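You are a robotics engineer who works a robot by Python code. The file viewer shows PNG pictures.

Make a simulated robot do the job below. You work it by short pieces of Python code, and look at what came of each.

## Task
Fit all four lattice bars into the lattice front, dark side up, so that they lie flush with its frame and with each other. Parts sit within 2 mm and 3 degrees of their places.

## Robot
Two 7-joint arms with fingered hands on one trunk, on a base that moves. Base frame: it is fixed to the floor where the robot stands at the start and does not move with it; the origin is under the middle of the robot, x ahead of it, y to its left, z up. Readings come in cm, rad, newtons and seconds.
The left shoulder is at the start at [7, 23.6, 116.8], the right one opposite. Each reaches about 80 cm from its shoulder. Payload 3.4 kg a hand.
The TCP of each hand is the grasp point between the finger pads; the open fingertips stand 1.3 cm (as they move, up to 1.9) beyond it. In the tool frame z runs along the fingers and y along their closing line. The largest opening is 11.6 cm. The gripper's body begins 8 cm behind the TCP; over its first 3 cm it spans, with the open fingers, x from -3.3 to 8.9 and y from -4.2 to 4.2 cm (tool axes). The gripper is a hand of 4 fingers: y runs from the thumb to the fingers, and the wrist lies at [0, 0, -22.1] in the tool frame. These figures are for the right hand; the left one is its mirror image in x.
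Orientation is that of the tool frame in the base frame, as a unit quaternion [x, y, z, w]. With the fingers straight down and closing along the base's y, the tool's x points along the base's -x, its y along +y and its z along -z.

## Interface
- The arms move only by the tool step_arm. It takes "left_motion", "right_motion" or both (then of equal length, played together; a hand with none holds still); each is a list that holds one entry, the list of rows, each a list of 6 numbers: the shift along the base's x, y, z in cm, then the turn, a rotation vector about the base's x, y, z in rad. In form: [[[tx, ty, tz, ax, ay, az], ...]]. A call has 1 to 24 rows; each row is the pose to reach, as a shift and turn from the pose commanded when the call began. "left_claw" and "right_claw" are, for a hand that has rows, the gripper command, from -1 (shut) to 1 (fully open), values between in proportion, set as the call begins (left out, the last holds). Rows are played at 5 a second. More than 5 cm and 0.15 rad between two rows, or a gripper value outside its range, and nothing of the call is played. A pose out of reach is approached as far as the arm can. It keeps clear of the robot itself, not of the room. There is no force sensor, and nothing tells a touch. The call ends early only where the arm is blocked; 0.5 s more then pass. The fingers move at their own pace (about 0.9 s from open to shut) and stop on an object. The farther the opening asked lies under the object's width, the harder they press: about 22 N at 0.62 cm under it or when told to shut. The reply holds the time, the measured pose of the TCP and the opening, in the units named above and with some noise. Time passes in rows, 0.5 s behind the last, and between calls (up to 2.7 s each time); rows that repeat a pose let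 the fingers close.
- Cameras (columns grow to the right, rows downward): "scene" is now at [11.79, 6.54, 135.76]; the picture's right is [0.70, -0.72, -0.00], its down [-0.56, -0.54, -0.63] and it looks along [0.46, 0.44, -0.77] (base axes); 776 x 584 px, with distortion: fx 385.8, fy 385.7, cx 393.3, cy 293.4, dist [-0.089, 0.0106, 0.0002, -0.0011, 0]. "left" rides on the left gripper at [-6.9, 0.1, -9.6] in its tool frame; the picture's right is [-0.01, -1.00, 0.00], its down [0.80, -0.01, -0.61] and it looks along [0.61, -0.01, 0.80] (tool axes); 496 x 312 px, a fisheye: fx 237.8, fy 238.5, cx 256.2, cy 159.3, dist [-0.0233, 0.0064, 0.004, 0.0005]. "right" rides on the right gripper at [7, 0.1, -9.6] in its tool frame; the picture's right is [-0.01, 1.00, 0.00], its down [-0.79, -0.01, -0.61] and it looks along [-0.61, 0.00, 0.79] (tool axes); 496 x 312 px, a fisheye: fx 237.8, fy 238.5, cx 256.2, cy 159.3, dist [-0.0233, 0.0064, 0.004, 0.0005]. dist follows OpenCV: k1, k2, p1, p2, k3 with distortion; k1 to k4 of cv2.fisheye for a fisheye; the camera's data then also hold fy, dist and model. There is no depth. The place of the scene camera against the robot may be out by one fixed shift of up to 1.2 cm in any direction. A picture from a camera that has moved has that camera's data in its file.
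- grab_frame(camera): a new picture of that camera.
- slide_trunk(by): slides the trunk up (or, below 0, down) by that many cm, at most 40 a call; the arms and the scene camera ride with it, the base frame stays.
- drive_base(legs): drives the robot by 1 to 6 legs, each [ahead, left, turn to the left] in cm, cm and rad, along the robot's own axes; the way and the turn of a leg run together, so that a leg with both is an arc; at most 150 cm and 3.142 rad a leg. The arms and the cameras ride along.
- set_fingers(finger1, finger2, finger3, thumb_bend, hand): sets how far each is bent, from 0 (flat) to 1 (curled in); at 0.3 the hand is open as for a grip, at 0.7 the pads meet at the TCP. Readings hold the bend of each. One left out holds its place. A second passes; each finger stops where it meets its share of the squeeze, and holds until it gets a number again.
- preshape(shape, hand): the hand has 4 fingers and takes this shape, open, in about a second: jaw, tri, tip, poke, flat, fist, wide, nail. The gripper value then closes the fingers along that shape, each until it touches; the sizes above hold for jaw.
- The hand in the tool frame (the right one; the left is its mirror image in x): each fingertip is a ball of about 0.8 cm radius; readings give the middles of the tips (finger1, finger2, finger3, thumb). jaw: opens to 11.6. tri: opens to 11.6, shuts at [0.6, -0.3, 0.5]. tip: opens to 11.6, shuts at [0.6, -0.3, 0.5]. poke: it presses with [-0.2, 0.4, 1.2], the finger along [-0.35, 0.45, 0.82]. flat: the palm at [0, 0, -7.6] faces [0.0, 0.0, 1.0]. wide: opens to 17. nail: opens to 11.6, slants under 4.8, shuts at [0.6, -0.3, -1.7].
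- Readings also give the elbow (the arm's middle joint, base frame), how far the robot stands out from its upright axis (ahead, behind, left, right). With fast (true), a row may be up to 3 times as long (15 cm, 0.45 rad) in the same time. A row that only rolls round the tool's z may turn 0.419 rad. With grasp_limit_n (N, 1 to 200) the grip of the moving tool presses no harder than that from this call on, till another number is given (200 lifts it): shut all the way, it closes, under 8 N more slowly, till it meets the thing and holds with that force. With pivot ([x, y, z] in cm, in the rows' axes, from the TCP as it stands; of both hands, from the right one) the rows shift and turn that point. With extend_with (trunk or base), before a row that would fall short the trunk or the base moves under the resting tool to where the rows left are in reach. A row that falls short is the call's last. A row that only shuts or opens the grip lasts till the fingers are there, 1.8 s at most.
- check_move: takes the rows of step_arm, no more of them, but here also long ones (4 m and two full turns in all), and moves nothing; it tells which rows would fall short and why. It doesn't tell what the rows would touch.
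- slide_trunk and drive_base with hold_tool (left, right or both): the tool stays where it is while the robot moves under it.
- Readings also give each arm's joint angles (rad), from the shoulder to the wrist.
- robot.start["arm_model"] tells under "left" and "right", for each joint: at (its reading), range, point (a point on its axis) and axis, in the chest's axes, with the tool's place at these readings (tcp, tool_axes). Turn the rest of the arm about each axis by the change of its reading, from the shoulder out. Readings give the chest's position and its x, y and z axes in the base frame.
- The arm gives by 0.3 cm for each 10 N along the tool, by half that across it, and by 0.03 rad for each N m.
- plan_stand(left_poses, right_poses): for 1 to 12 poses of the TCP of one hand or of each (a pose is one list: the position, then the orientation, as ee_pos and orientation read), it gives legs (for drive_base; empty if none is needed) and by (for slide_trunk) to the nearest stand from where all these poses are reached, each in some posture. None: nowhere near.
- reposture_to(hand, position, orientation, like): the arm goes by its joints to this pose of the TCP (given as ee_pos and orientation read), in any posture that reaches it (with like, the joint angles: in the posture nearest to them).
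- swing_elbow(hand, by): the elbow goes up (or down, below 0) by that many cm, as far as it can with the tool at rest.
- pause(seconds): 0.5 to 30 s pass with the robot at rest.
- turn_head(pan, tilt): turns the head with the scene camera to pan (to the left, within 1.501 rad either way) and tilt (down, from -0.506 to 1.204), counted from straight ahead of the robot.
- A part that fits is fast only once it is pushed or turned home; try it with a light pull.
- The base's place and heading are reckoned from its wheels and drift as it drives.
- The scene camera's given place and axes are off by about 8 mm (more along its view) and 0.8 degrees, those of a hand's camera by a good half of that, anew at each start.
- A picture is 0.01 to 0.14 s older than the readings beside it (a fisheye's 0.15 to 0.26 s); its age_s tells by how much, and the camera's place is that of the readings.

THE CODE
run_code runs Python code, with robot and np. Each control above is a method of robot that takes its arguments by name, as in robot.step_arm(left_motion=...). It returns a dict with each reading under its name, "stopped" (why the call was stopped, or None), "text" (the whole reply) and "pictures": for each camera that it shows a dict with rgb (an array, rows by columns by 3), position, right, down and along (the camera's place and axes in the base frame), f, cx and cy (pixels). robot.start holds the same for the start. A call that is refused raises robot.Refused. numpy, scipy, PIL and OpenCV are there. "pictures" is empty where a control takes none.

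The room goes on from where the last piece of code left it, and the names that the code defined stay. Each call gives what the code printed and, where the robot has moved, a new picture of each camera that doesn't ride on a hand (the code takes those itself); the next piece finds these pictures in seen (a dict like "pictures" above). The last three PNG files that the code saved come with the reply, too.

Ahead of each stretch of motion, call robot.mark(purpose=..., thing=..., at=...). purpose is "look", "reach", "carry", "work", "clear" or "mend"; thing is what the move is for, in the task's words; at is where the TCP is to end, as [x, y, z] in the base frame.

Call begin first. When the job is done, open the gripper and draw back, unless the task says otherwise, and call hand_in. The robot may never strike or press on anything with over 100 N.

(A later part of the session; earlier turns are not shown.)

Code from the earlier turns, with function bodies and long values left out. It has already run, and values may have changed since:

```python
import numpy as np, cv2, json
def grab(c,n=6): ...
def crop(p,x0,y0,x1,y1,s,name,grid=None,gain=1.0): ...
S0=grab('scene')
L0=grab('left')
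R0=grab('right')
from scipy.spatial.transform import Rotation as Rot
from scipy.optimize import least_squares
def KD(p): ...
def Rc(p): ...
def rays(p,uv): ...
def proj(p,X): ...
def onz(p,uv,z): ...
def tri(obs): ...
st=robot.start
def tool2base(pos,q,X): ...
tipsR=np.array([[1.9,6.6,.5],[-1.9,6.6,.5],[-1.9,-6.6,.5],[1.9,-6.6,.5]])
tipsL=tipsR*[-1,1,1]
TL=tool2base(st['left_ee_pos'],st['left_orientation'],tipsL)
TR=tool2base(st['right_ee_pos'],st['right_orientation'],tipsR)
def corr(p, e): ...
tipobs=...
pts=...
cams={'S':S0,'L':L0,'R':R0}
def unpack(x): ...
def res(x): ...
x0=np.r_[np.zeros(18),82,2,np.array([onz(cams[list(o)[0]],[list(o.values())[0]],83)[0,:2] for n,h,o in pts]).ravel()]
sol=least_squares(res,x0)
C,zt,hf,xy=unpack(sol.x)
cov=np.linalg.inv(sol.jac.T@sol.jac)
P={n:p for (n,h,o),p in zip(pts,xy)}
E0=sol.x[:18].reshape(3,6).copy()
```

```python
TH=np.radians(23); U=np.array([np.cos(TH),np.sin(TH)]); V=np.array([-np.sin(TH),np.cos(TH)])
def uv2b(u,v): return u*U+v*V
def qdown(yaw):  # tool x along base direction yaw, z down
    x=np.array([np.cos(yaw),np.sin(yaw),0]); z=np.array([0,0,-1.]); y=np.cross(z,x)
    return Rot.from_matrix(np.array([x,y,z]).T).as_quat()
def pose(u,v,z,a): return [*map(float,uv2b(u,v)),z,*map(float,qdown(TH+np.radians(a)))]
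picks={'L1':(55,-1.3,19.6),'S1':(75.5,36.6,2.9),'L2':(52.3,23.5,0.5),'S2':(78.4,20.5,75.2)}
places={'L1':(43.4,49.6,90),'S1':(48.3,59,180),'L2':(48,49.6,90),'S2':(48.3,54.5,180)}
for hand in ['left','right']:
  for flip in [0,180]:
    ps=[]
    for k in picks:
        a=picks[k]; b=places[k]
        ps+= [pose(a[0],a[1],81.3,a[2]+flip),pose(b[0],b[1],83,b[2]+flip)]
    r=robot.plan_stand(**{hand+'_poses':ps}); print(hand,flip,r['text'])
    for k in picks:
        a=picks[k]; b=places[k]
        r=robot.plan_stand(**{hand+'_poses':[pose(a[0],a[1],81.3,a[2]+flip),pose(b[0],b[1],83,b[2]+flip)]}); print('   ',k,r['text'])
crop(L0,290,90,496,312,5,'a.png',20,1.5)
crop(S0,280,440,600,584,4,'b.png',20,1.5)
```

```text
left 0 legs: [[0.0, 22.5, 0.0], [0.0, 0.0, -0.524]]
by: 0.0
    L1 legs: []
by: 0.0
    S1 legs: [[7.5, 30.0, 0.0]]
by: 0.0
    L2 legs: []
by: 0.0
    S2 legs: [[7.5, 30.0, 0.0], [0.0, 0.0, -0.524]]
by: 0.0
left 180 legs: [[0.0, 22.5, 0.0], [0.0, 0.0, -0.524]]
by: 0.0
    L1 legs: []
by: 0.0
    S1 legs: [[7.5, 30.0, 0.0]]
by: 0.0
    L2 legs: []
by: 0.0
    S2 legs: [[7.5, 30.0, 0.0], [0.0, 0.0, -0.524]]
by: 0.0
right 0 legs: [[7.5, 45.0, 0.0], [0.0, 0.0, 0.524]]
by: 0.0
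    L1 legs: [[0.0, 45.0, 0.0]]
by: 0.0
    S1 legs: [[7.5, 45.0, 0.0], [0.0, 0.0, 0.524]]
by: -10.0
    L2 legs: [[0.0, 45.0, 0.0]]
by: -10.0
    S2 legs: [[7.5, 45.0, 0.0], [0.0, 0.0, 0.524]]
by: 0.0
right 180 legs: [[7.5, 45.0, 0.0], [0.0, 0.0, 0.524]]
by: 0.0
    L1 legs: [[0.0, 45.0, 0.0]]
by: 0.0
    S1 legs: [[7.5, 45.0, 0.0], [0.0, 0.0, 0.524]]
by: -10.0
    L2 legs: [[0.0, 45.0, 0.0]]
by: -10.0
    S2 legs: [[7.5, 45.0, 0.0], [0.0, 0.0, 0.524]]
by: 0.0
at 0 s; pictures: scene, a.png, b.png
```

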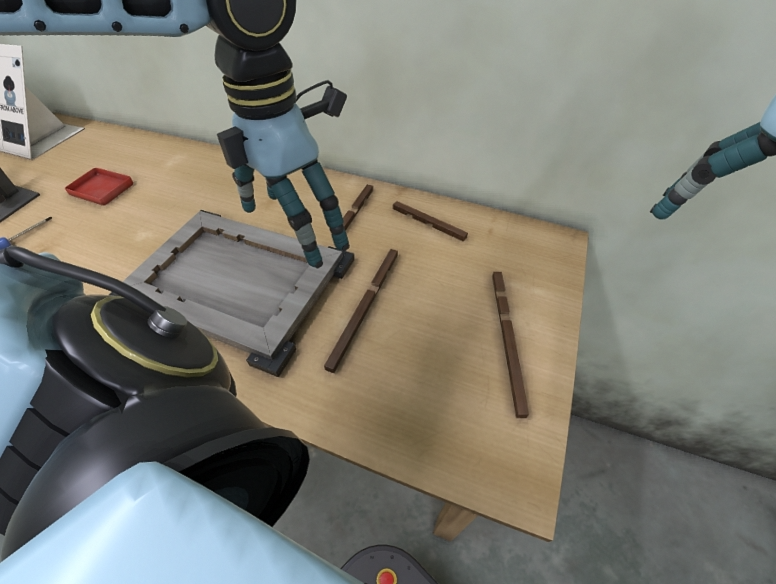

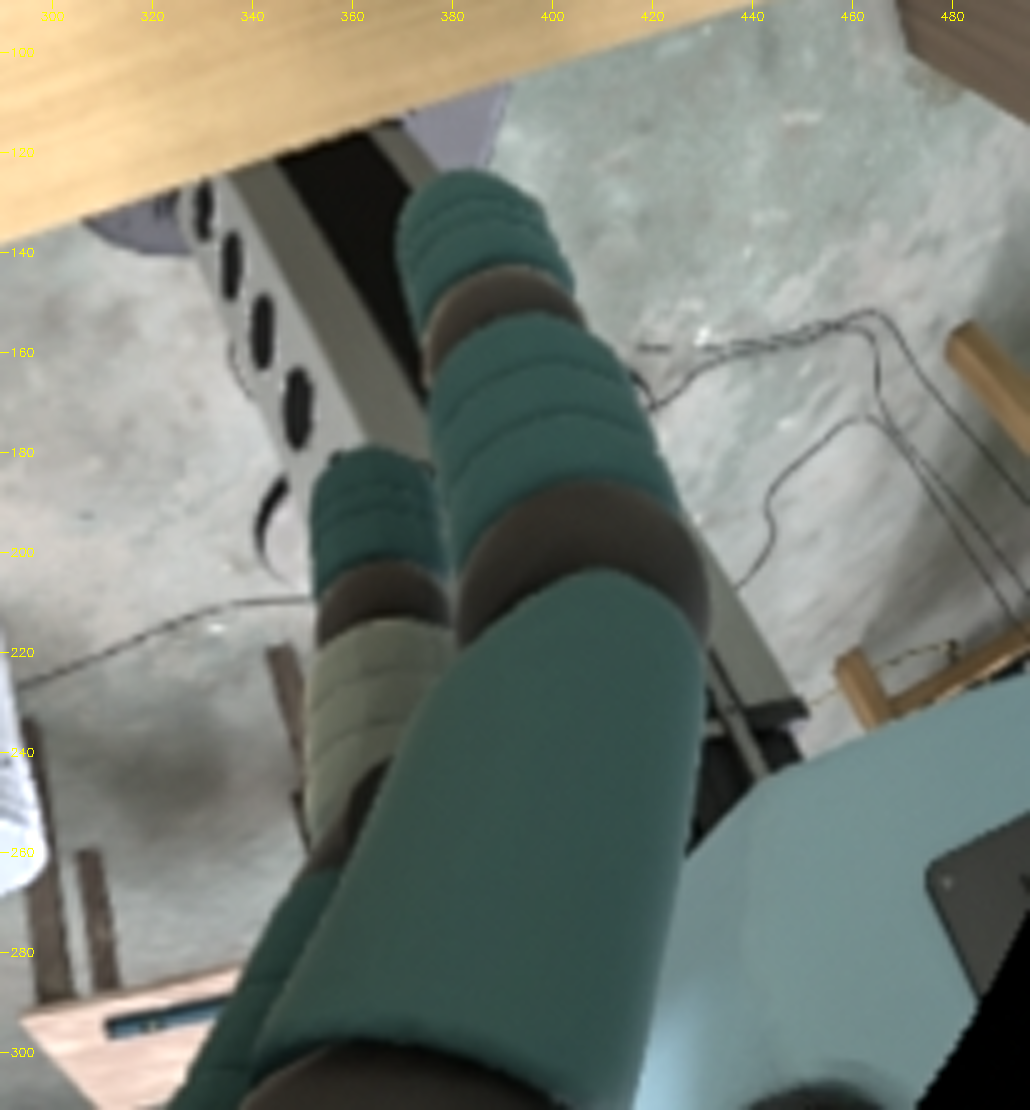

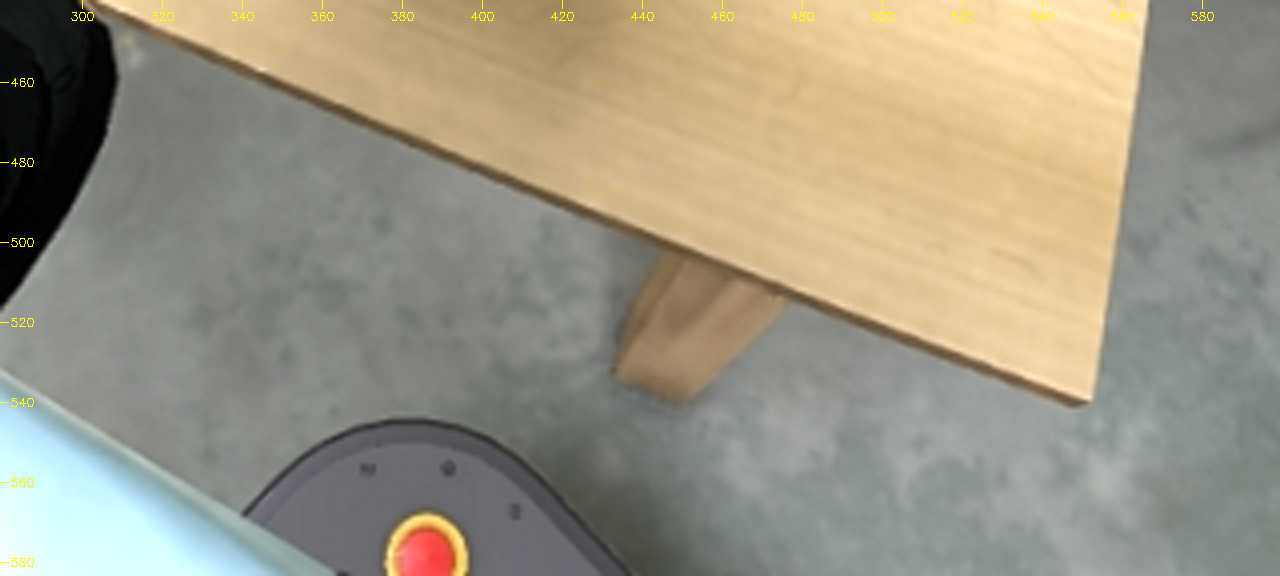

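```python
Lc=C['L']; Sc=C['S']
def ony(p,uv,y):
    d=rays(p,uv); t=(y-p['position'][1])/d[:,1]; return p['position']+d*t[:,None]
def onx(p,uv,x):
    d=rays(p,uv); t=(x-p['position'][0])/d[:,0]; return p['position']+d*t[:,None]
# front-face edges of the column along a row
e={'leftback':(325,128),'leftfront':(335,124),'blackL':(345,121),'blackR':(363,115.5),'rightfront':(370,114)}
for k,uv in e.items():
    d=rays(Lc,[uv])[0]; print(k,d, 'slope dy/dx',d[1]/d[0],[ (x,round(onx(Lc,[uv],x)[0,1],1),round(onx(Lc,[uv],x)[0,2],1)) for x in (-15,-10,-5,0,5,10)])
for uv in [(451,233),(447,229),(450,241),(430,233),(363,178),(373,172),(412,257)]:
    print(uv,[ (x,round(onx(Lc,[uv],x)[0,1],1),round(onx(Lc,[uv],x)[0,2],1)) for x in (-15,-10,-5,0,5,10)])
print('leg',onz(Sc,[(433,532),(450,541)],0))
for z in (15,25,30): print('base rim',z,onz(Sc,[(340,568),(360,550),(383,544.5),(405,550),(436,583)],z).tolist())
print('base in left',onz(Lc,[(307,134),(325,140),(392,107),(388,122)],25))
```

```text
leftback [-0.47 -0.29 -0.84] slope dy/dx 0.6222214897176286 [(-15, np.float64(9.8), np.float64(22.8)), (-10, np.float64(12.9), np.float64(31.8)), (-5, np.float64(16.0), np.float64(40.7)), (0, np.float64(19.1), np.float64(49.7)), (5, np.float64(22.2), np.float64(58.6)), (10, np.float64(25.4), np.float64(67.6))]
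leftfront [-0.44 -0.33 -0.83] slope dy/dx 0.742871537421869 [(-15, np.float64(3.6), np.float64(18.5)), (-10, np.float64(7.3), np.float64(27.9)), (-5, np.float64(11.1), np.float64(37.3)), (0, np.float64(14.8), np.float64(46.6)), (5, np.float64(18.5), np.float64(56.0)), (10, np.float64(22.2), np.float64(65.4))]
blackL [-0.42 -0.37 -0.83] slope dy/dx 0.8696641181431298 [(-15, np.float64(-2.9), np.float64(14.8)), (-10, np.float64(1.5), np.float64(24.6)), (-5, np.float64(5.8), np.float64(34.3)), (0, np.float64(10.2), np.float64(44.0)), (5, np.float64(14.5), np.float64(53.8)), (10, np.float64(18.9), np.float64(63.5))]
blackR [-0.39 -0.44 -0.81] slope dy/dx 1.133568379293945 [(-15, np.float64(-16.3), np.float64(7.0)), (-10, np.float64(-10.7), np.float64(17.5)), (-5, np.float64(-5.0), np.float64(28.0)), (0, np.float64(0.7), np.float64(38.5)), (5, np.float64(6.3), np.float64(49.0)), (10, np.float64(12.0), np.float64(59.5))]
rightfront [-0.37 -0.46 -0.8 ] slope dy/dx 1.2440358470878923 [(-15, np.float64(-22.0), np.float64(4.3)), (-10, np.float64(-15.8), np.float64(15.1)), (-5, np.float64(-9.6), np.float64(25.8)), (0, np.float64(-3.3), np.float64(36.6)), (5, np.float64(2.9), np.float64(47.4)), (10, np.float64(9.1), np.float64(58.1))]
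(451, 233) [(-15, np.float64(-21.8), np.float64(85.0)), (-10, np.float64(-15.6), np.float64(87.9)), (-5, np.float64(-9.4), np.float64(90.8)), (0, np.float64(-3.2), np.float64(93.6)), (5, np.float64(3.0), np.float64(96.5)), (10, np.float64(9.2), np.float64(99.4))]
(447, 229) [(-15, np.float64(-20.9), np.float64(83.1)), (-10, np.float64(-14.8), np.float64(86.2)), (-5, np.float64(-8.7), np.float64(89.3)), (0, np.float64(-2.6), np.float64(92.3)), (5, np.float64(3.5), np.float64(95.4)), (10, np.float64(9.7), np.float64(98.4))]
(450, 241) [(-15, np.float64(-19.4), np.float64(87.8)), (-10, np.float64(-13.4), np.float64(90.4)), (-5, np.float64(-7.4), np.float64(93.0)), (0, np.float64(-1.5), np.float64(95.6)), (5, np.float64(4.5), np.float64(98.2)), (10, np.float64(10.5), np.float64(100.8))]
(430, 233) [(-15, np.float64(-12.4), np.float64(83.3)), (-10, np.float64(-7.1), np.float64(86.4)), (-5, np.float64(-1.8), np.float64(89.4)), (0, np.float64(3.4), np.float64(92.5)), (5, np.float64(8.7), np.float64(95.5)), (10, np.float64(14.0), np.float64(98.5))]
(363, 178) [(-15, np.float64(3.7), np.float64(57.0)), (-10, np.float64(7.4), np.float64(62.6)), (-5, np.float64(11.1), np.float64(68.2)), (0, np.float64(14.8), np.float64(73.9)), (5, np.float64(18.5), np.float64(79.5)), (10, np.float64(22.2), np.float64(85.1))]
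(373, 172) [(-15, np.float64(-1.8), np.float64(53.8)), (-10, np.float64(2.4), np.float64(59.7)), (-5, np.float64(6.7), np.float64(65.7)), (0, np.float64(10.9), np.float64(71.6)), (5, np.float64(15.2), np.float64(77.5)), (10, np.float64(19.4), np.float64(83.4))]
(412, 257) [(-15, np.float64(-1.5), np.float64(90.1)), (-10, np.float64(2.7), np.float64(92.5)), (-5, np.float64(6.9), np.float64(94.9)), (0, np.float64(11.2), np.float64(97.3)), (5, np.float64(15.4), np.float64(99.6)), (10, np.float64(19.6), np.float64(102.0))]
leg [[32.76 11.53  0.  ]
 [34.49  6.15  0.  ]]
base rim 15 [[7.013826148653066, 22.72583472992651, 15.0], [13.573236797002718, 22.162699392800562, 15.0], [18.819211170122905, 18.779944448724336, 15.0], [22.010035763135587, 13.67717081096211, 15.0], [22.075604853151134, 2.7044887084720584, 15.0]]
base rim 25 [[7.462626913982335, 21.58085063483105, 25.0], [13.472582539174642, 21.06488684348706, 25.0], [18.279123078191027, 17.965491456507728, 25.0], [21.202665335238674, 13.29015631247798, 25.0], [21.262741970549932, 3.2366109467980806, 25.0]]
base rim 30 [[7.687027296646971, 21.008358587283325, 30.0], [13.422255410260604, 20.515980568830308, 30.0], [18.009079032225088, 17.558264960399427, 30.0], [20.79898012129022, 13.096649063235914, 30.0], [20.85631052924933, 3.5026720659610913, 30.0]]
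base in left [[-17.18  18.43  25.  ]
 [-20.08   9.46  25.  ]
 [ -0.78 -20.96  25.  ]
 [ -8.69 -21.15  25.  ]]
at 0 s; pictures: none, as the robot has not moved
```

```python
crop(S0,0,30,150,260,5,'a.png',20)
def b2uv(p): p=np.atleast_2d(p); return np.c_[p[:,:2]@U,p[:,:2]@V]
for n,uv in {'card':(31,158),'cardback':(84,128),'tray':(104,205),'tray2':(132,183),'dark':(39,194),'sdtip':(51,218),'sd':(5,243)}.items(): print(n,b2uv(onz(Sc,[uv],80)))
print('left end',b2uv(onz(Lc,[(14,234),(150,184),(300,137),(470,81)],79.9)))
# card height
for z in (95,100,105): print(z,b2uv(onz(Sc,[(21,45)],z)))
```

```text
card [[ 65.08 137.61]]
cardback [[ 83.56 136.54]]
tray [[56.46 94.86]]
tray2 [[65.84 95.18]]
dark [[ 53.64 117.01]]
sdtip [[ 48.04 104.17]]
sd [[ 37.69 107.41]]
left end [[ 28.21 175.5 ]
 [ 27.86  57.84]
 [ 26.95  25.32]
 [ 27.31 -13.08]]
95 [[105.99 190.65]]
100 [[ 94.42 166.89]]
105 [[ 82.86 143.12]]
at 0 s; pictures: a.png
```

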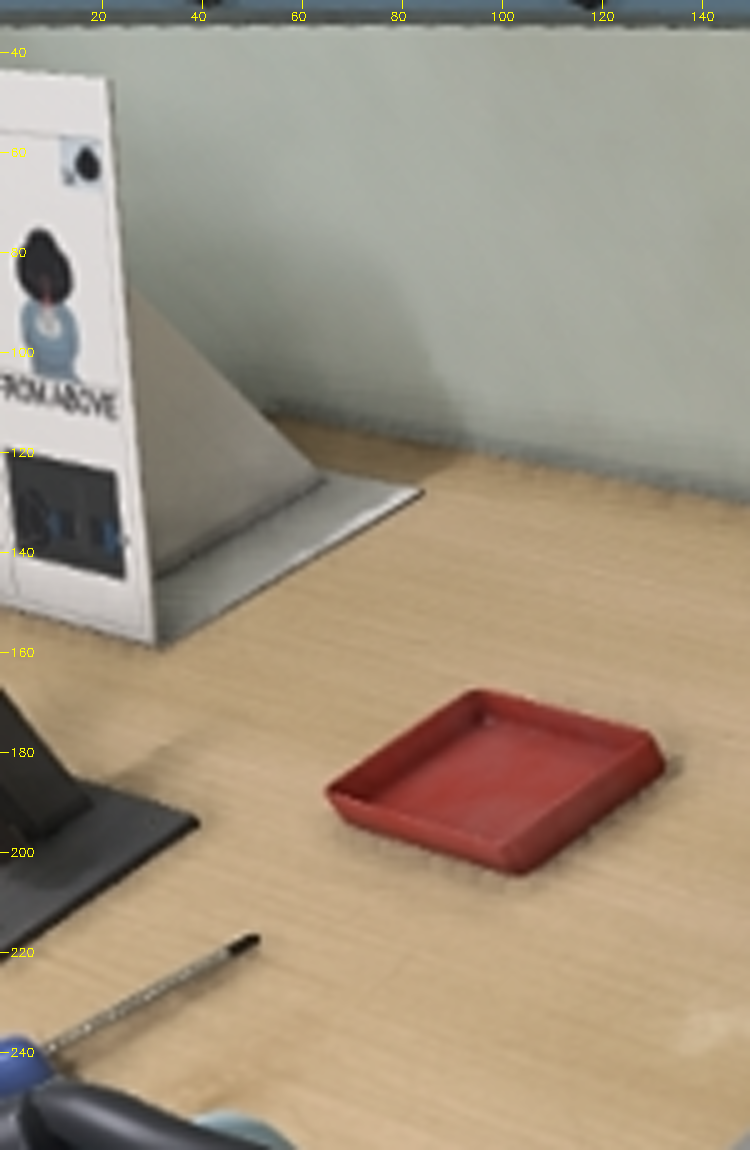

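```python
AM=robot.start['arm_model']
def fk(h,q,full=False):
    m=AM[h]; R=np.eye(3); t=np.zeros(3); pts=[]
    for i in range(7):
        p=np.array(m['point'][i]); a=np.array(m['axis'][i]); a=a/np.linalg.norm(a)
        pts.append(R@p+t)
        Ri=Rot.from_rotvec(a*(q[i]-m['at'][i])).as_matrix()
        t=t+R@(p-Ri@p); R=R@Ri
    T=R@np.array(m['tcp'])+t; A=R@np.array(m['tool_axes']).T
    return (T,A,np.array(pts)) if full else (T,A)
def ik(h,pos,Rm,q0,w=0.02):
    lo,hi=np.array(AM[h]['range']).T
    def f(q):
        T,A=fk(h,q); return np.r_[(T-pos),30*Rot.from_matrix(A@Rm.T).as_rotvec(),w*(q-q0)]
    s=least_squares(f,np.clip(q0,lo+1e-3,hi-1e-3),bounds=(lo,hi)); return s.x,np.linalg.norm(s.fun[:6])
def Rdown(yaw):
    x=np.array([np.cos(yaw),np.sin(yaw),0]); z=np.array([0,0,-1.]); return np.array([x,np.cross(z,x),z]).T
def follow(h,q,a,b,n=12):
    for s in np.linspace(0,1,n+1)[1:]:
        p=a+(b-a)*s; q,e=ik(h,p[:3],Rdown(p[3]),q,0.3)
    q,e=ik(h,b[:3],Rdown(b[3]),q,0.02)
    return q,e
def trial(su,sv,sh,yaws,zc=116.9):
    q=np.array(AM['right']['at']); cur=np.array([49.3,3.66,-2,np.pi])
    c,s=np.cos(np.radians(sh)),np.sin(np.radians(sh))
    for k,(y0,y1) in zip(picks,yaws):
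        for (u,v,_),z,y,nm in ((picks[k],81.5,y0,'pick'),(places[k],83,y1,'place')):
            d=np.array([u-su,v-sv]); nx=np.array([c*d[0]+s*d[1],-s*d[0]+c*d[1],z-zc,np.radians(y-sh)])
            q,e=follow('right',q,cur,nx); cur=nx
            print(k,nm,nx[:3],'q',q,'err %.2f'%e,'elbow',fk('right',q,True)[2][3])
# camera on notch side: tool x toward the notched end
trial(21,40,0,[(19.6,90),(2.9,180),(0.5,90),(75.2,180)])
```

```text
L1 pick [ 34.  -41.3 -35.4] q [ 1.94  1.65 -2.37  2.05  1.34 -1.21  1.68] err 0.00 elbow [  7.47 -51.22  -1.99]
L1 place [ 22.4   9.6 -33.9] q [ 1.52 -0.14 -1.92  1.88  1.42 -1.27  2.06] err 0.00 elbow [ 33.38 -17.21  -2.27]
S1 pick [ 54.5  -3.4 -35.4] q [ 1.44  0.11 -1.84  0.99  1.62 -1.26  2.41] err 0.00 elbow [ 33.95 -24.04  -4.26]
S1 place [ 27.3  19.  -33.9] q [ 1.39 -0.4  -1.83  1.33  1.45 -1.36  0.2 ] err 0.00 elbow [ 30.37 -10.55  -4.94]
L2 pick [ 31.3 -16.5 -35.4] q [ 1.3   0.98 -1.8   2.31  1.15 -1.35  2.96] err 0.00 elbow [ 23.59 -44.91  -5.33]
L2 place [ 27.    9.6 -33.9] q [ 1.35 -0.04 -1.79  1.78  1.31 -1.42  1.87] err 0.00 elbow [ 33.22 -19.77  -6.44]
S2 pick [ 57.4 -19.5 -35.4] q [ 1.39  0.48 -1.71  1.08  1.53 -1.3   0.87] err 0.00 elbow [ 31.86 -33.94  -4.98]
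S2 place [ 27.3  14.5 -33.9] q [ 1.39 -0.23 -1.81  1.56  1.4  -1.37  0.26] err 0.00 elbow [ 32.26 -14.87  -5.27]
at 0 s; pictures: none, as the robot has not moved
```

```python
print('notch side'); trial(21,40,0,[(379.6,450),(362.9-0,540),(360.5,450),(435.2,540)])
print('notch side b'); trial(21,40,0,[(379.6,450),(362.9-0,180),(360.5,450),(435.2,540)])
print('far side'); trial(21,40,0,[(199.6,270),(182.9,360),(180.5,270),(255.2,360)])
```

```text
notch side
L1 pick [ 34.  -41.3 -35.4] q [ 1.87  1.64 -2.3   2.05 -1.8   1.21 -1.45] err 0.00 elbow [  7.54 -51.23  -1.82]
L1 place [ 22.4   9.6 -33.9] q [ 1.49 -0.13 -1.9   1.88 -1.75  1.29 -1.09] err 0.00 elbow [ 33.38 -17.46  -2.99]
S1 pick [ 54.5  -3.4 -35.4] q [ 1.42  0.11 -1.81  0.99 -1.55  1.28 -0.73] err 0.00 elbow [ 33.89 -24.14  -4.65]
S1 place [ 27.3  19.  -33.9] q [ 1.39 -0.4  -1.83  1.34 -1.69  1.36 -2.94] err 0.00 elbow [ 30.37 -10.55  -4.94]
L2 pick [ 31.3 -16.5 -35.4] q [ 1.3   0.98 -1.81  2.31 -2.    1.35 -0.18] err 0.00 elbow [ 23.59 -44.91  -5.33]
L2 place [ 27.    9.6 -33.9] q [ 1.35 -0.04 -1.79  1.78 -1.83  1.42 -1.27] err 0.00 elbow [ 33.22 -19.77  -6.44]
S2 pick [ 57.4 -19.5 -35.4] q [ 1.39  0.48 -1.71  1.08 -1.61  1.3  -2.27] err 0.00 elbow [ 31.86 -33.94  -4.98]
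S2 place [ 27.3  14.5 -33.9] q [ 1.39 -0.23 -1.81  1.56 -1.74  1.37 -2.88] err 0.00 elbow [ 32.26 -14.87  -5.26]
notch side b
L1 pick [ 34.  -41.3 -35.4] q [ 1.87  1.64 -2.3   2.05 -1.8   1.21 -1.45] err 0.00 elbow [  7.54 -51.23  -1.82]
L1 place [ 22.4   9.6 -33.9] q [ 1.49 -0.13 -1.9   1.88 -1.75  1.29 -1.09] err 0.00 elbow [ 33.38 -17.46  -2.99]
S1 pick [ 54.5  -3.4 -35.4] q [ 1.42  0.11 -1.81  0.99 -1.55  1.28 -0.73] err 0.00 elbow [ 33.89 -24.14  -4.65]
S1 place [ 27.3  19.  -33.9] q [ 0.64 -0.4  -1.27  1.36 -2.61  1.88  3.  ] err 0.34 elbow [ 21.87 -10.56 -18.82]
L2 pick [ 31.3 -16.5 -35.4] q [ 1.05  0.99 -1.55  2.31 -2.06  1.46 -0.24] err 0.00 elbow [ 21.91 -45.12  -8.57]
L2 place [ 27.    9.6 -33.9] q [ 1.21 -0.02 -1.69  1.78 -1.95  1.55 -1.31] err 0.00 elbow [ 32.19 -20.39  -9.97]
S2 pick [ 57.4 -19.5 -35.4] q [ 1.3   0.49 -1.55  1.08 -1.74  1.37 -2.28] err 0.00 elbow [ 31.4  -34.03  -6.76]
S2 place [ 27.3  14.5 -33.9] q [ 1.29 -0.21 -1.75  1.56 -1.84  1.46 -2.9 ] err 0.00 elbow [ 31.83 -15.36  -7.6 ]
far side
L1 pick [ 34.  -41.3 -35.4] q [ 2.16  1.67 -2.57  2.05 -1.82  1.24  1.68] err 0.00 elbow [  7.17 -51.17  -2.69]
L1 place [ 22.4   9.6 -33.9] q [ 1.58 -0.17 -1.95  1.88 -1.68  1.21  2.07] err 0.00 elbow [ 33.32 -16.62  -0.7 ]
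S1 pick [ 54.5  -3.4 -35.4] q [ 1.48  0.1  -1.92  0.99 -1.45  1.23  2.4 ] err 0.00 elbow [ 34.07 -23.76  -3.42]
S1 place [ 27.3  19.  -33.9] q [ 1.39 -0.4  -1.83  1.34 -1.69  1.36  0.2 ] err 0.00 elbow [ 30.37 -10.55  -4.96]
L2 pick [ 31.3 -16.5 -35.4] q [ 1.3   0.98 -1.8   2.3  -2.    1.35  2.96] err 0.00 elbow [ 23.58 -44.91  -5.37]
L2 place [ 27.    9.6 -33.9] q [ 1.35 -0.04 -1.79  1.78 -1.83  1.42  1.87] err 0.00 elbow [ 33.21 -19.77  -6.48]
S2 pick [ 57.4 -19.5 -35.4] q [ 1.39  0.48 -1.71  1.08 -1.61  1.3   0.87] err 0.00 elbow [ 31.86 -33.93  -5.  ]
S2 place [ 27.3  14.5 -33.9] q [ 1.39 -0.23 -1.81  1.57 -1.75  1.37  0.26] err 0.00 elbow [ 32.25 -14.87  -5.29]
at 0 s; pictures: none, as the robot has not moved
```

```python
tgt=uv2b(20,43); th=TH-0.002
M=np.array([[np.sin(th),-(1-np.cos(th))],[1-np.cos(th),np.sin(th)]])/th
al=np.linalg.solve(M,tgt-[0.13,-0.04]); print(al)
hp=tgt+Rot.from_euler('z',TH).apply([49.7,4.1,0])[:2]
robot.mark(purpose='reach',thing='lattice bars',at=[float(hp[0]),float(hp[1]),114.6])
r=robot.drive_base(legs=[[float(al[0]),float(al[1]),float(th)]])
print(r['text'])
robot.mark(purpose='look',thing='lattice front and bars',at=r['right_ee_pos'])
r1=robot.turn_head(pan=-0.1,tilt=1.15)
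print(r1['text'])
S1=grab('scene'); L1=grab('left'); R1=grab('right')
crop(S1,0,0,776,584,2,'a.png');crop(L1,0,0,496,312,2,'b.png');crop(R1,0,0,496,312,2,'c.png')
```

```text
[10.93 46.51]
time: 3.6
left_ee_pos: [10.7, 97.59, 105.61]
left_orientation: [-0.204, 0.979, -0.002, 0.0]
left_grip_width: 11.56
left_shape: jaw
left_bend: [0.3, 0.3, 0.3, 0.3]
left_fingertips: [[-1.93, 6.57, 0.48], [1.91, 6.63, 0.48], [1.87, -6.55, 0.51], [-1.94, -6.58, 0.53]]
left_joint angles: [0.599, 2.372, -0.559, 2.25, 2.199, -1.332, 1.717]
left_elbow: [-17.57, 87.23, 133.53]
right_ee_pos: [45.27, 71.59, 114.55]
right_orientation: [-0.204, 0.979, -0.002, 0.0]
right_grip_width: 11.6
right_shape: jaw
right_bend: [0.3, 0.3, 0.3, 0.3]
right_fingertips: [[1.85, 6.58, 0.54], [-1.9, 6.6, 0.51], [-1.87, -6.68, 0.5], [1.87, -6.67, 0.56]]
right_joint angles: [2.192, -0.087, -1.92, 0.902, -0.848, 1.677, 2.485]
right_elbow: [36.02, 42.68, 131.81]
trunk travel left (down, up): [-67.5, 26.5]
robot x, y, heading: [1.33, 47.94, 0.413]
stands out: [54.8, 26.3, 51.0, 29.0]
chest position: [1.43, 48.22, 116.84]
chest axes: [[0.9167, 0.3997, -0.0021], [-0.3997, 0.9167, -0.0023], [0.001, 0.003, 1.0]]
head pan, tilt: [0.77, 0.881]
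time: 5.2
left_ee_pos: [10.84, 97.64, 105.79]
left_orientation: [-0.204, 0.979, -0.001, 0.0]
left_grip_width: 11.56
left_shape: jaw
left_bend: [0.3, 0.3, 0.3, 0.3]
left_fingertips: [[-1.93, 6.57, 0.48], [1.91, 6.63, 0.48], [1.87, -6.55, 0.51], [-1.94, -6.58, 0.53]]
left_joint angles: [0.599, 2.372, -0.557, 2.25, 2.199, -1.332, 1.717]
left_elbow: [-17.57, 87.23, 133.53]
right_ee_pos: [45.33, 71.35, 114.65]
right_orientation: [-0.204, 0.979, -0.001, 0.0]
right_grip_width: 11.6
right_shape: jaw
right_bend: [0.3, 0.3, 0.3, 0.3]
right_fingertips: [[1.85, 6.58, 0.54], [-1.9, 6.6, 0.51], [-1.87, -6.68, 0.5], [1.87, -6.67, 0.56]]
right_joint angles: [2.194, -0.086, -1.92, 0.902, -0.848, 1.676, 2.485]
right_elbow: [36.02, 42.68, 131.81]
trunk travel left (down, up): [-67.5, 26.5]
robot x, y, heading: [1.33, 47.94, 0.413]
stands out: [54.8, 26.3, 50.9, 29.1]
chest position: [1.31, 48.07, 116.81]
chest axes: [[0.9167, 0.3996, -0.0019], [-0.3996, 0.9167, -0.0016], [0.0011, 0.0022, 1.0]]
head pan, tilt: [-0.098, 1.15]
at 5 s; pictures: scene, a.png, b.png, c.png
```

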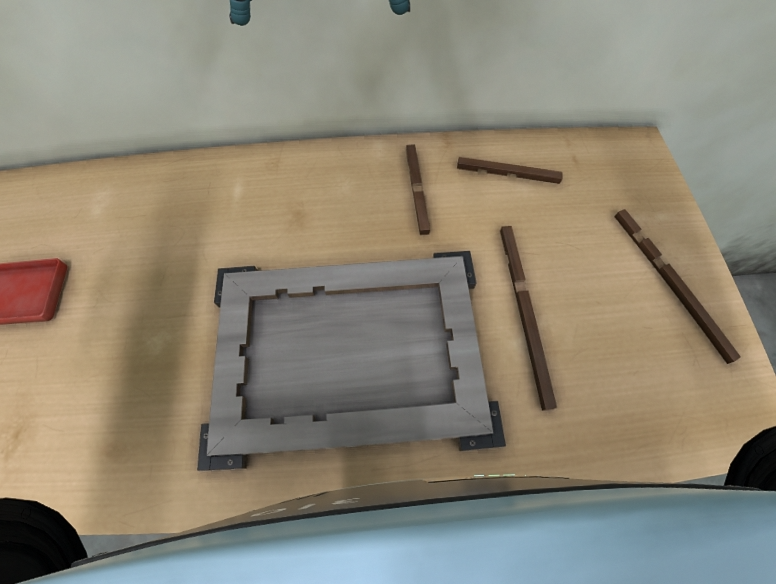

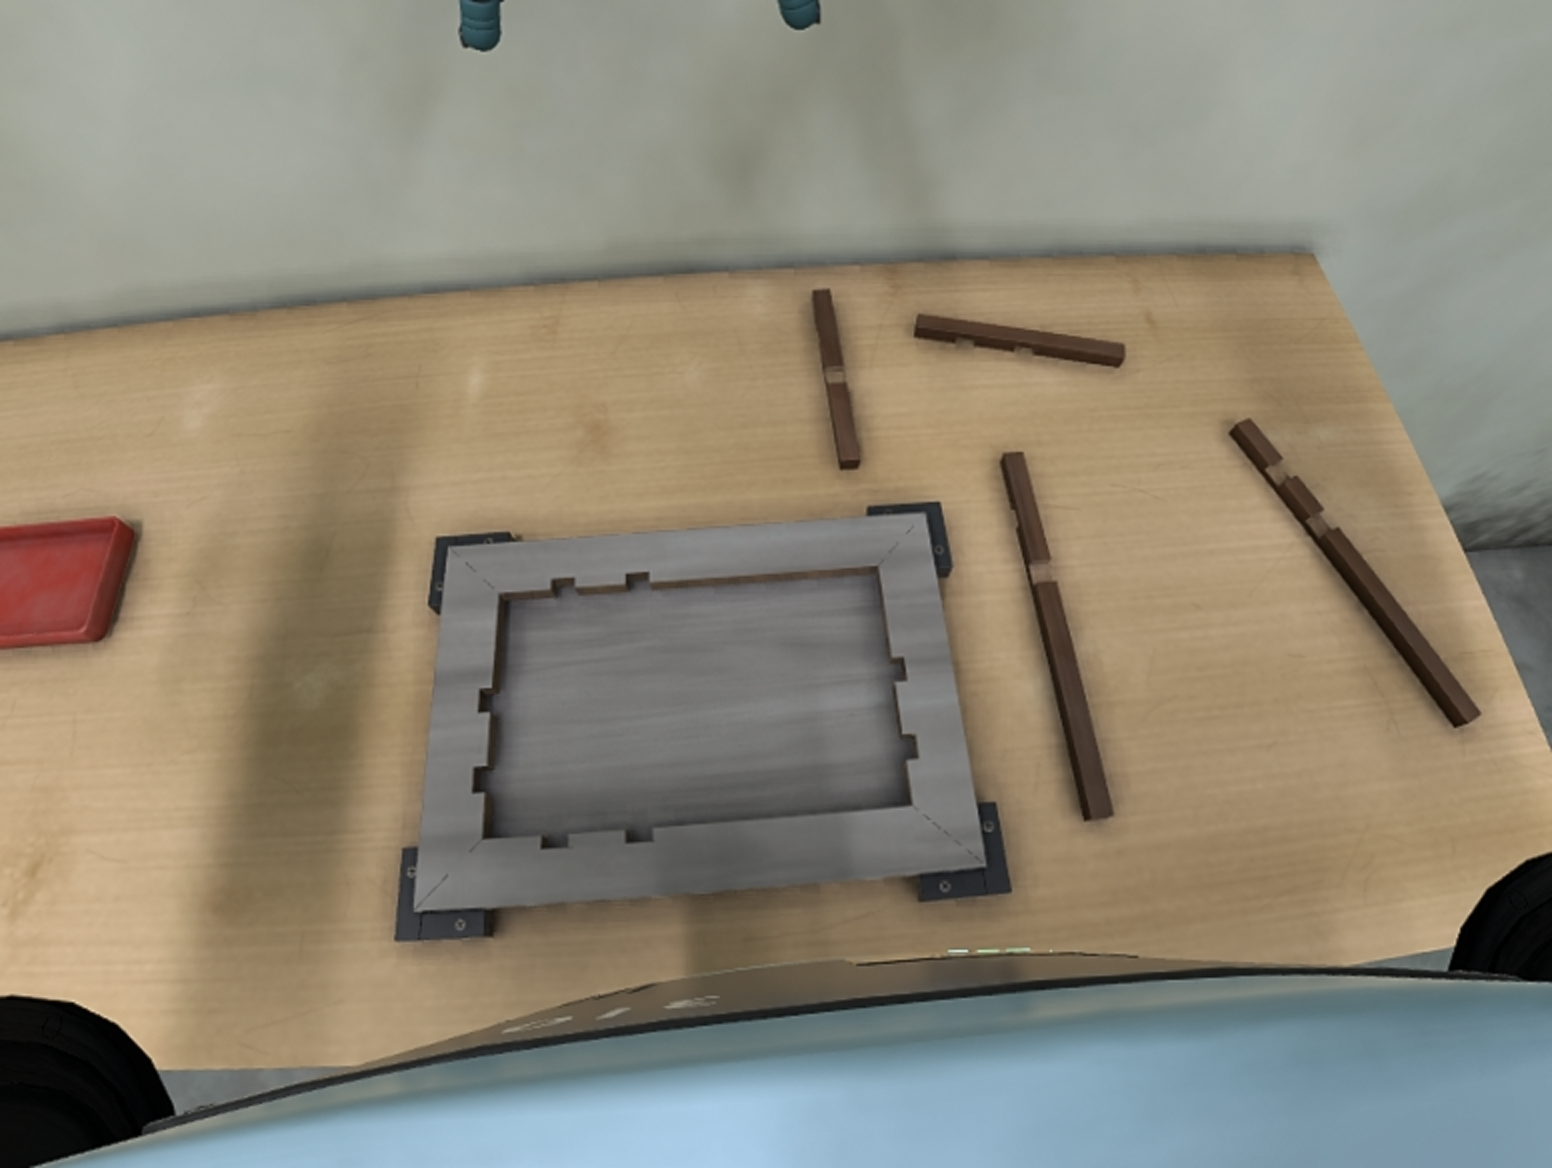

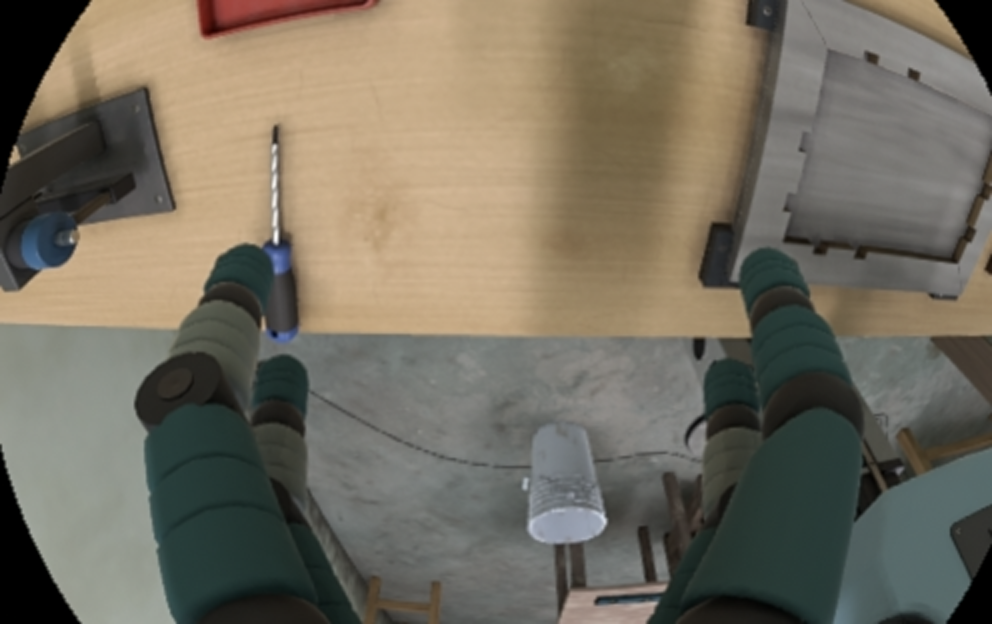

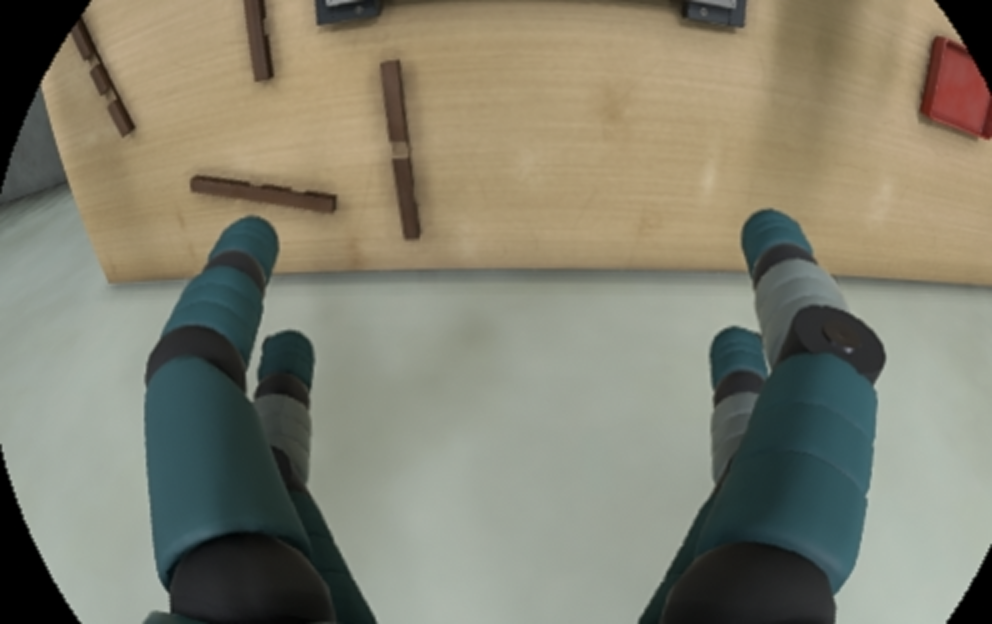

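```python
S1=grab('scene',12)
crop(S1,195,255,365,475,6,'a.png',10,1.2)
crop(S1,390,135,580,300,7,'b.png',10,1.2)
crop(S1,600,200,750,375,7,'c.png',10,1.2)
```

```text
at 5 s; pictures: a.png, b.png, c.png
```

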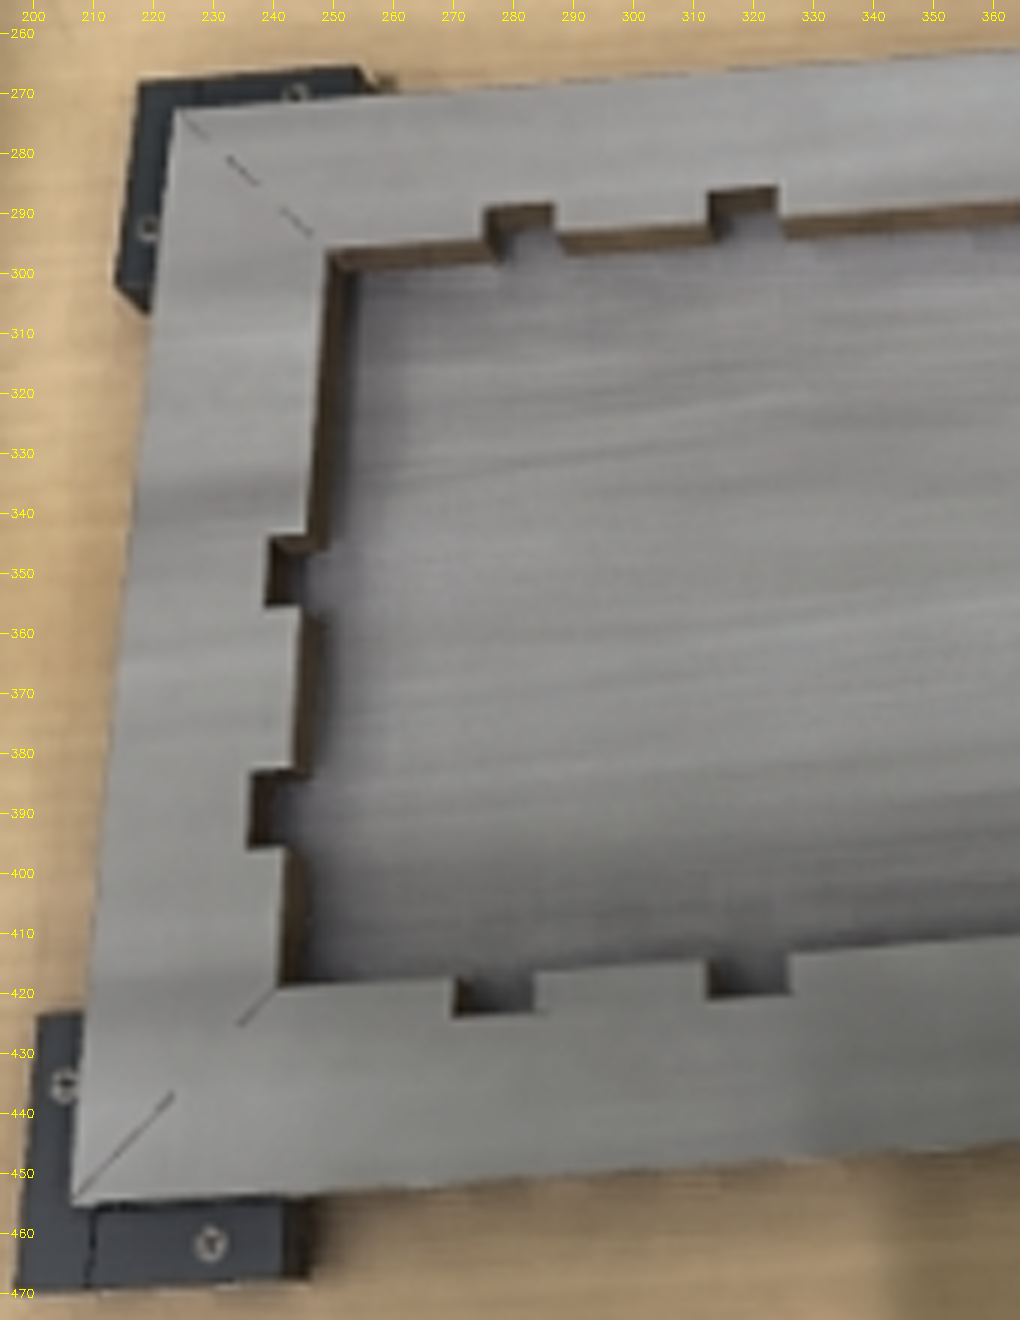

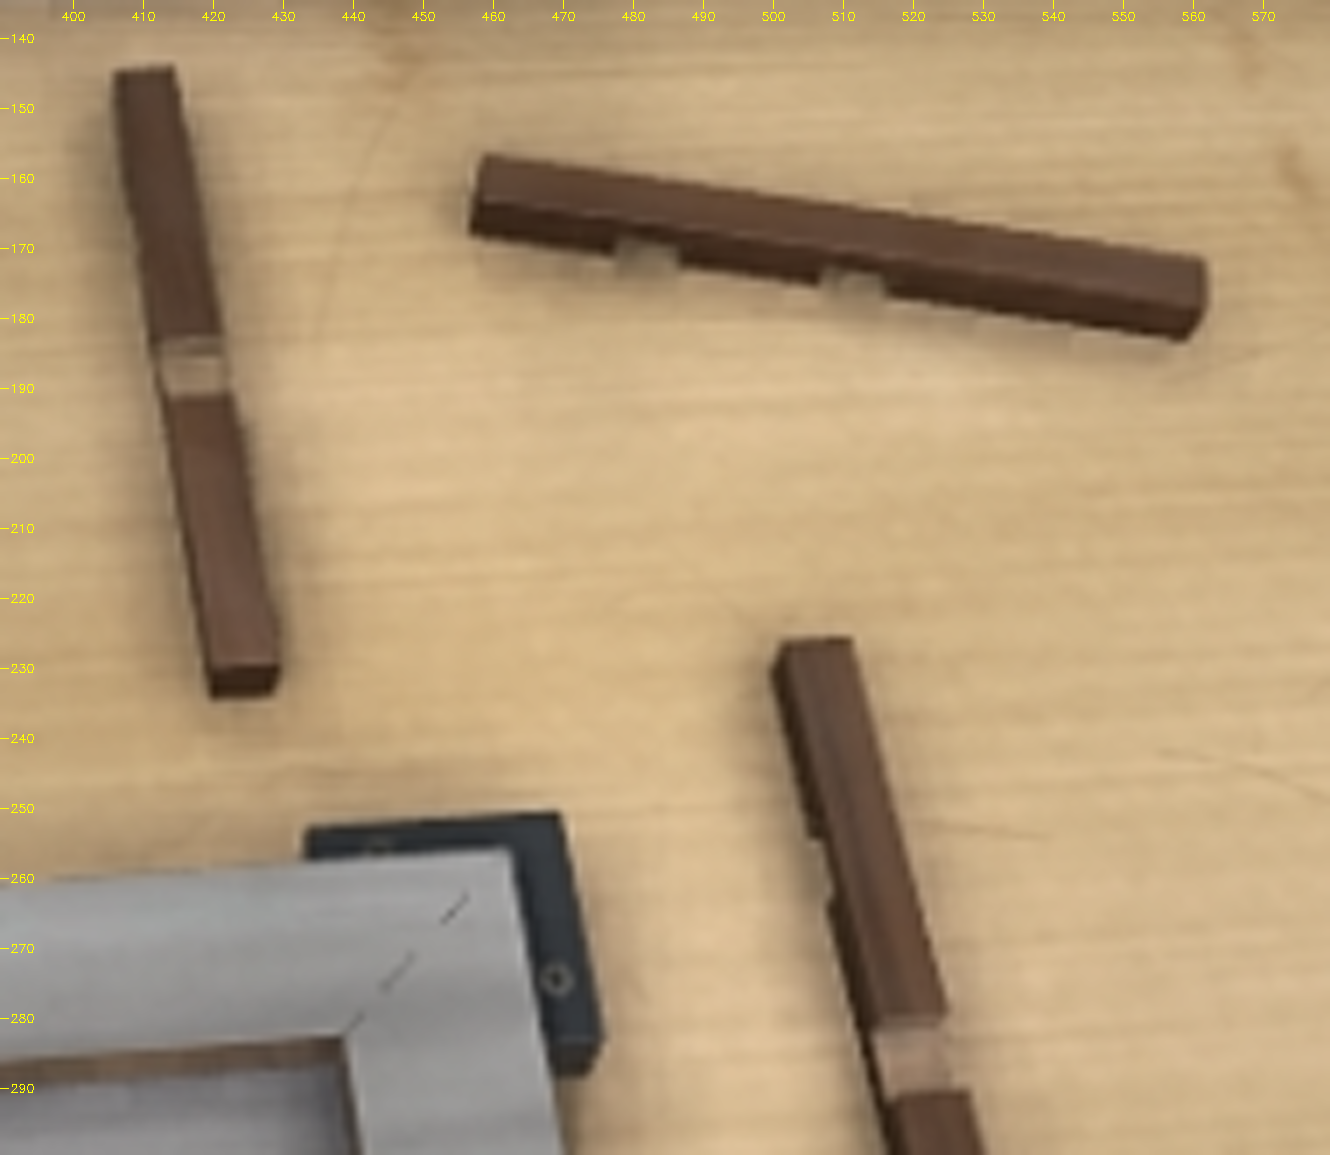

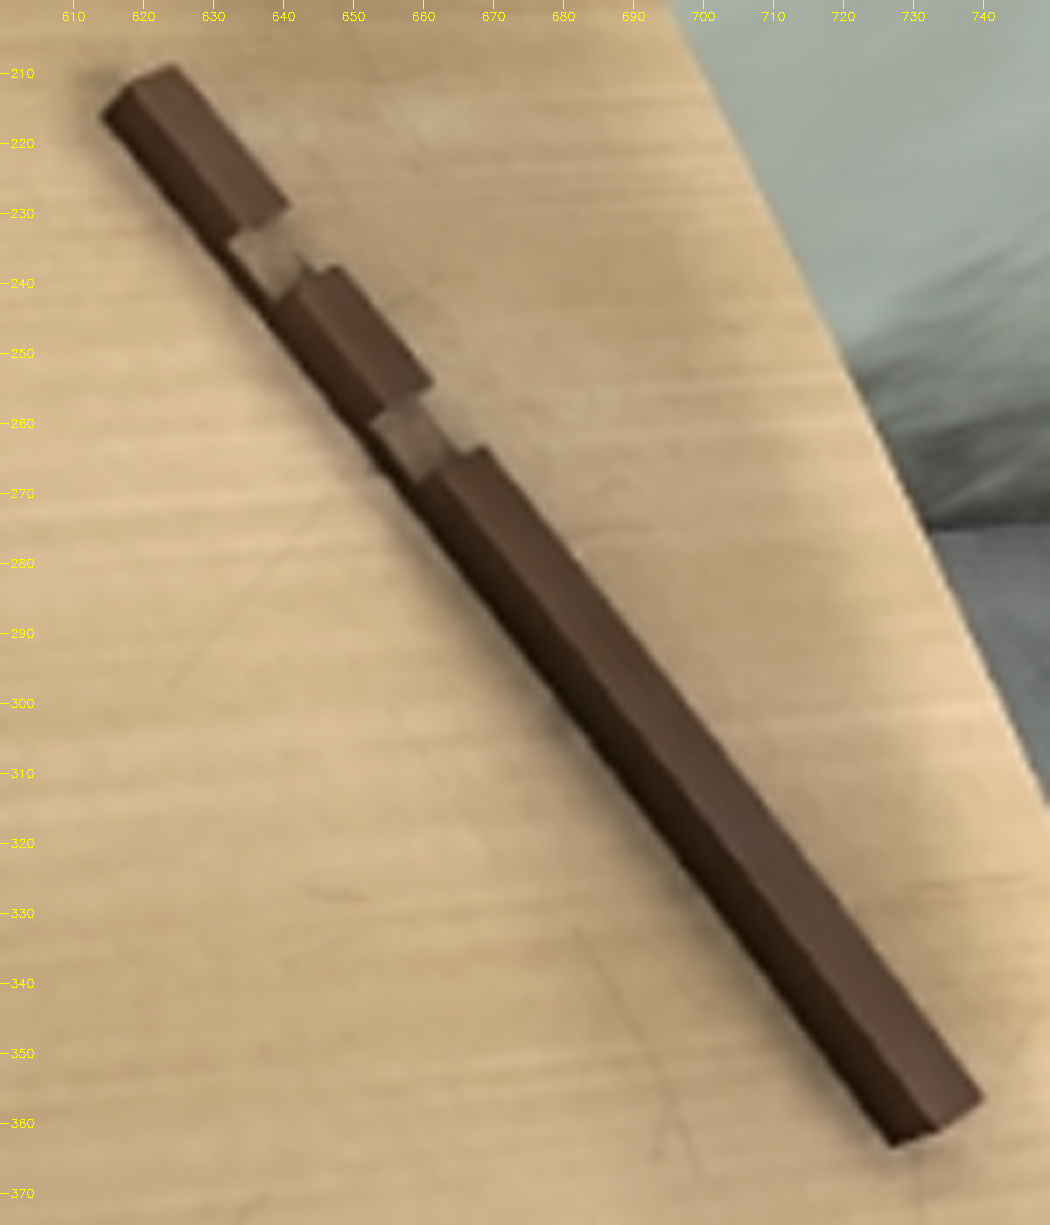

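```python
src=r'''
import numpy as np, cv2
from scipy.ndimage import map_coordinates, gaussian_filter
from scipy.spatial import cKDTree
NOTCH={'L1':(1,1),'L2':(-1,1),'S1':(-1,1),'S2':(-1,-1)}
def bar_geom(G,k):
    L=G['LL'] if k[0]=='L' else G['LS']; w=G['w']/2; h=G['h']; n=G['wn']/2; dn=G['dn']
    xs=(G['nL1'],G['nL2']) if k[0]=='L' else (G['nS1'],G['nS2'])
    top=[(L/2,h)]; bot=[(L/2,0)]; boxes=[]; prev=L/2
    for x,s in zip(xs,NOTCH[k]):
        if s>0: top+=[(x+n,h),(x+n,h-dn),(x-n,h-dn),(x-n,h)]; boxes.append([x-n,x+n,-w,w,0,h-dn])
        else: bot+=[(x+n,0),(x+n,dn),(x-n,dn),(x-n,0)]; boxes.append([x-n,x+n,-w,w,dn,h])
        boxes.append([x+n,prev,-w,w,0,h]); prev=x-n
    boxes.append([-L/2,prev,-w,w,0,h])
    top.append((-L/2,h)); bot.append((-L/2,0)); poly=top+bot[::-1]; E=[]
    for i in range(len(poly)):
        a=poly[i]; b=poly[(i+1)%len(poly)]
        E+=[[[a[0],s*w,a[1]],[b[0],s*w,b[1]]] for s in (-1,1)]
        E.append([[a[0],-w,a[1]],[a[0],w,a[1]]])
    return np.array(E),np.array(boxes)
def frame_geom(G):
    a,b,o,p,n,H,d=G['fa'],G['fb'],G['fo'],G['pd'],G['wp']/2,G['fh'],G['fd']
    us=(G['pu1'],G['pu2']); vs=(G['pv2'],G['pv1'])
    P=[(-a,-b)]
    for u in us: P+=[(u-n,-b),(u-n,-b-p),(u+n,-b-p),(u+n,-b)]
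    P.append((a,-b))
    for v in vs: P+=[(a,v-n),(a+p,v-n),(a+p,v+n),(a,v+n)]
    P.append((a,b))
    for u in us[::-1]: P+=[(u+n,b),(u+n,b+p),(u-n,b+p),(u-n,b)]
    P.append((-a,b))
    for v in vs[::-1]: P+=[(-a,v+n),(-a-p,v+n),(-a-p,v-n),(-a,v-n)]
    E=[]
    for i in range(len(P)):
        for z in (H,H-d): E.append([[*P[i],z],[*P[(i+1)%len(P)],z]])
    O=[(-a-o,-b-o),(a+o,-b-o),(a+o,b+o),(-a-o,b+o)]
    for i in range(4): E.append([[*O[i],H],[*O[(i+1)%4],H]])
    B=[[-a-o,a+o,-b-o,b+o,0,H-d],[-a-o,-a-p,-b-o,b+o,0,H],[a+p,a+o,-b-o,b+o,0,H],[-a-o,a+o,-b-o,-b-p,0,H],[-a-o,a+o,b+p,b+o,0,H]]
    for lo,hi in ((-a-p,us[0]-n),(us[0]+n,us[1]-n),(us[1]+n,a+p)): B+=[[lo,hi,-b-p,-b,0,H],[lo,hi,b,b+p,0,H]]
    for lo,hi in ((-b-p,vs[0]-n),(vs[0]+n,vs[1]-n),(vs[1]+n,b+p)): B+=[[-a-p,-a,lo,hi,0,H],[a,a+p,lo,hi,0,H]]
    return np.array(E),np.array(B)
def geom(G,k): return frame_geom(G) if k=='F' else bar_geom(G,k)
def hidden(X,c,R,t,B,eps=0.01):
    Xl=(X-t)@R; cl=(c-t)@R; d=cl-Xl; d=np.where(np.abs(d)<1e-9,1e-9,d); hid=np.zeros(len(X),bool)
    for b in B:
        lo=b[0::2]+eps; hi=b[1::2]-eps; t1=(lo-Xl)/d; t2=(hi-Xl)/d
        tn=np.minimum(t1,t2).max(1); tf=np.maximum(t1,t2).min(1); hid|=(tn<tf)&(tf>0)&(tn<1)
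    return hid
'''
open('geo.py','w').write(src); exec(src)
S1=grab('scene',12); L1=grab('left',12); R1=grab('right',12)
S1c=corr(S1,E0[0])
Fc=onz(S1c,[(249,296.3),(438.7,282.7),(456,402),(241,419)],82.7); print(b2uv(Fc))
Fo=onz(S1c,[(223.5,272.5),(462.5,255.7),(492.5,433),(206.5,455)],82.7); print(b2uv(Fo))
print('pockets',b2uv(onz(S1c,[(275,289.3),(287,288.3),(312.5,286.3),(324,285.3),(239.3,344),(238.5,355.7),(236.3,383.3),(235.5,396)],82.7)))
bp={'L1':[(621.5,210),(737,359)],'L2':[(506,226),(549,407)],'S1':[(410.3,144.3),(424.7,229.7)],'S2':[(458,159.5),(562,175)]}
for k in bp: X=onz(S1c,bp[k],81.1); print(k,b2uv(X),np.linalg.norm(X[0]-X[1]))
```

```text
[[56.86 62.9 ]
 [56.95 36.16]
 [40.38 36.01]
 [40.19 62.77]]
[[60.95 66.98]
 [61.05 32.12]
 [36.29 32.05]
 [36.14 66.78]]
pockets [[57.67 59.25]
 [57.69 57.55]
 [57.73 53.94]
 [57.76 52.32]
 [49.95 63.7 ]
 [48.34 63.68]
 [44.7  63.69]
 [43.08 63.67]]
L1 [[68.81  3.56]
 [42.41 -6.11]] 28.12064627100989
L2 [[66.8  23.96]
 [38.86 23.69]] 27.948058451334823
S1 [[85.14 37.41]
 [66.99 36.91]] 18.15478490814652
S2 [[81.03 29.49]
 [76.62 11.9 ]] 18.13748941131161
at 5 s; pictures: none, as the robot has not moved
```

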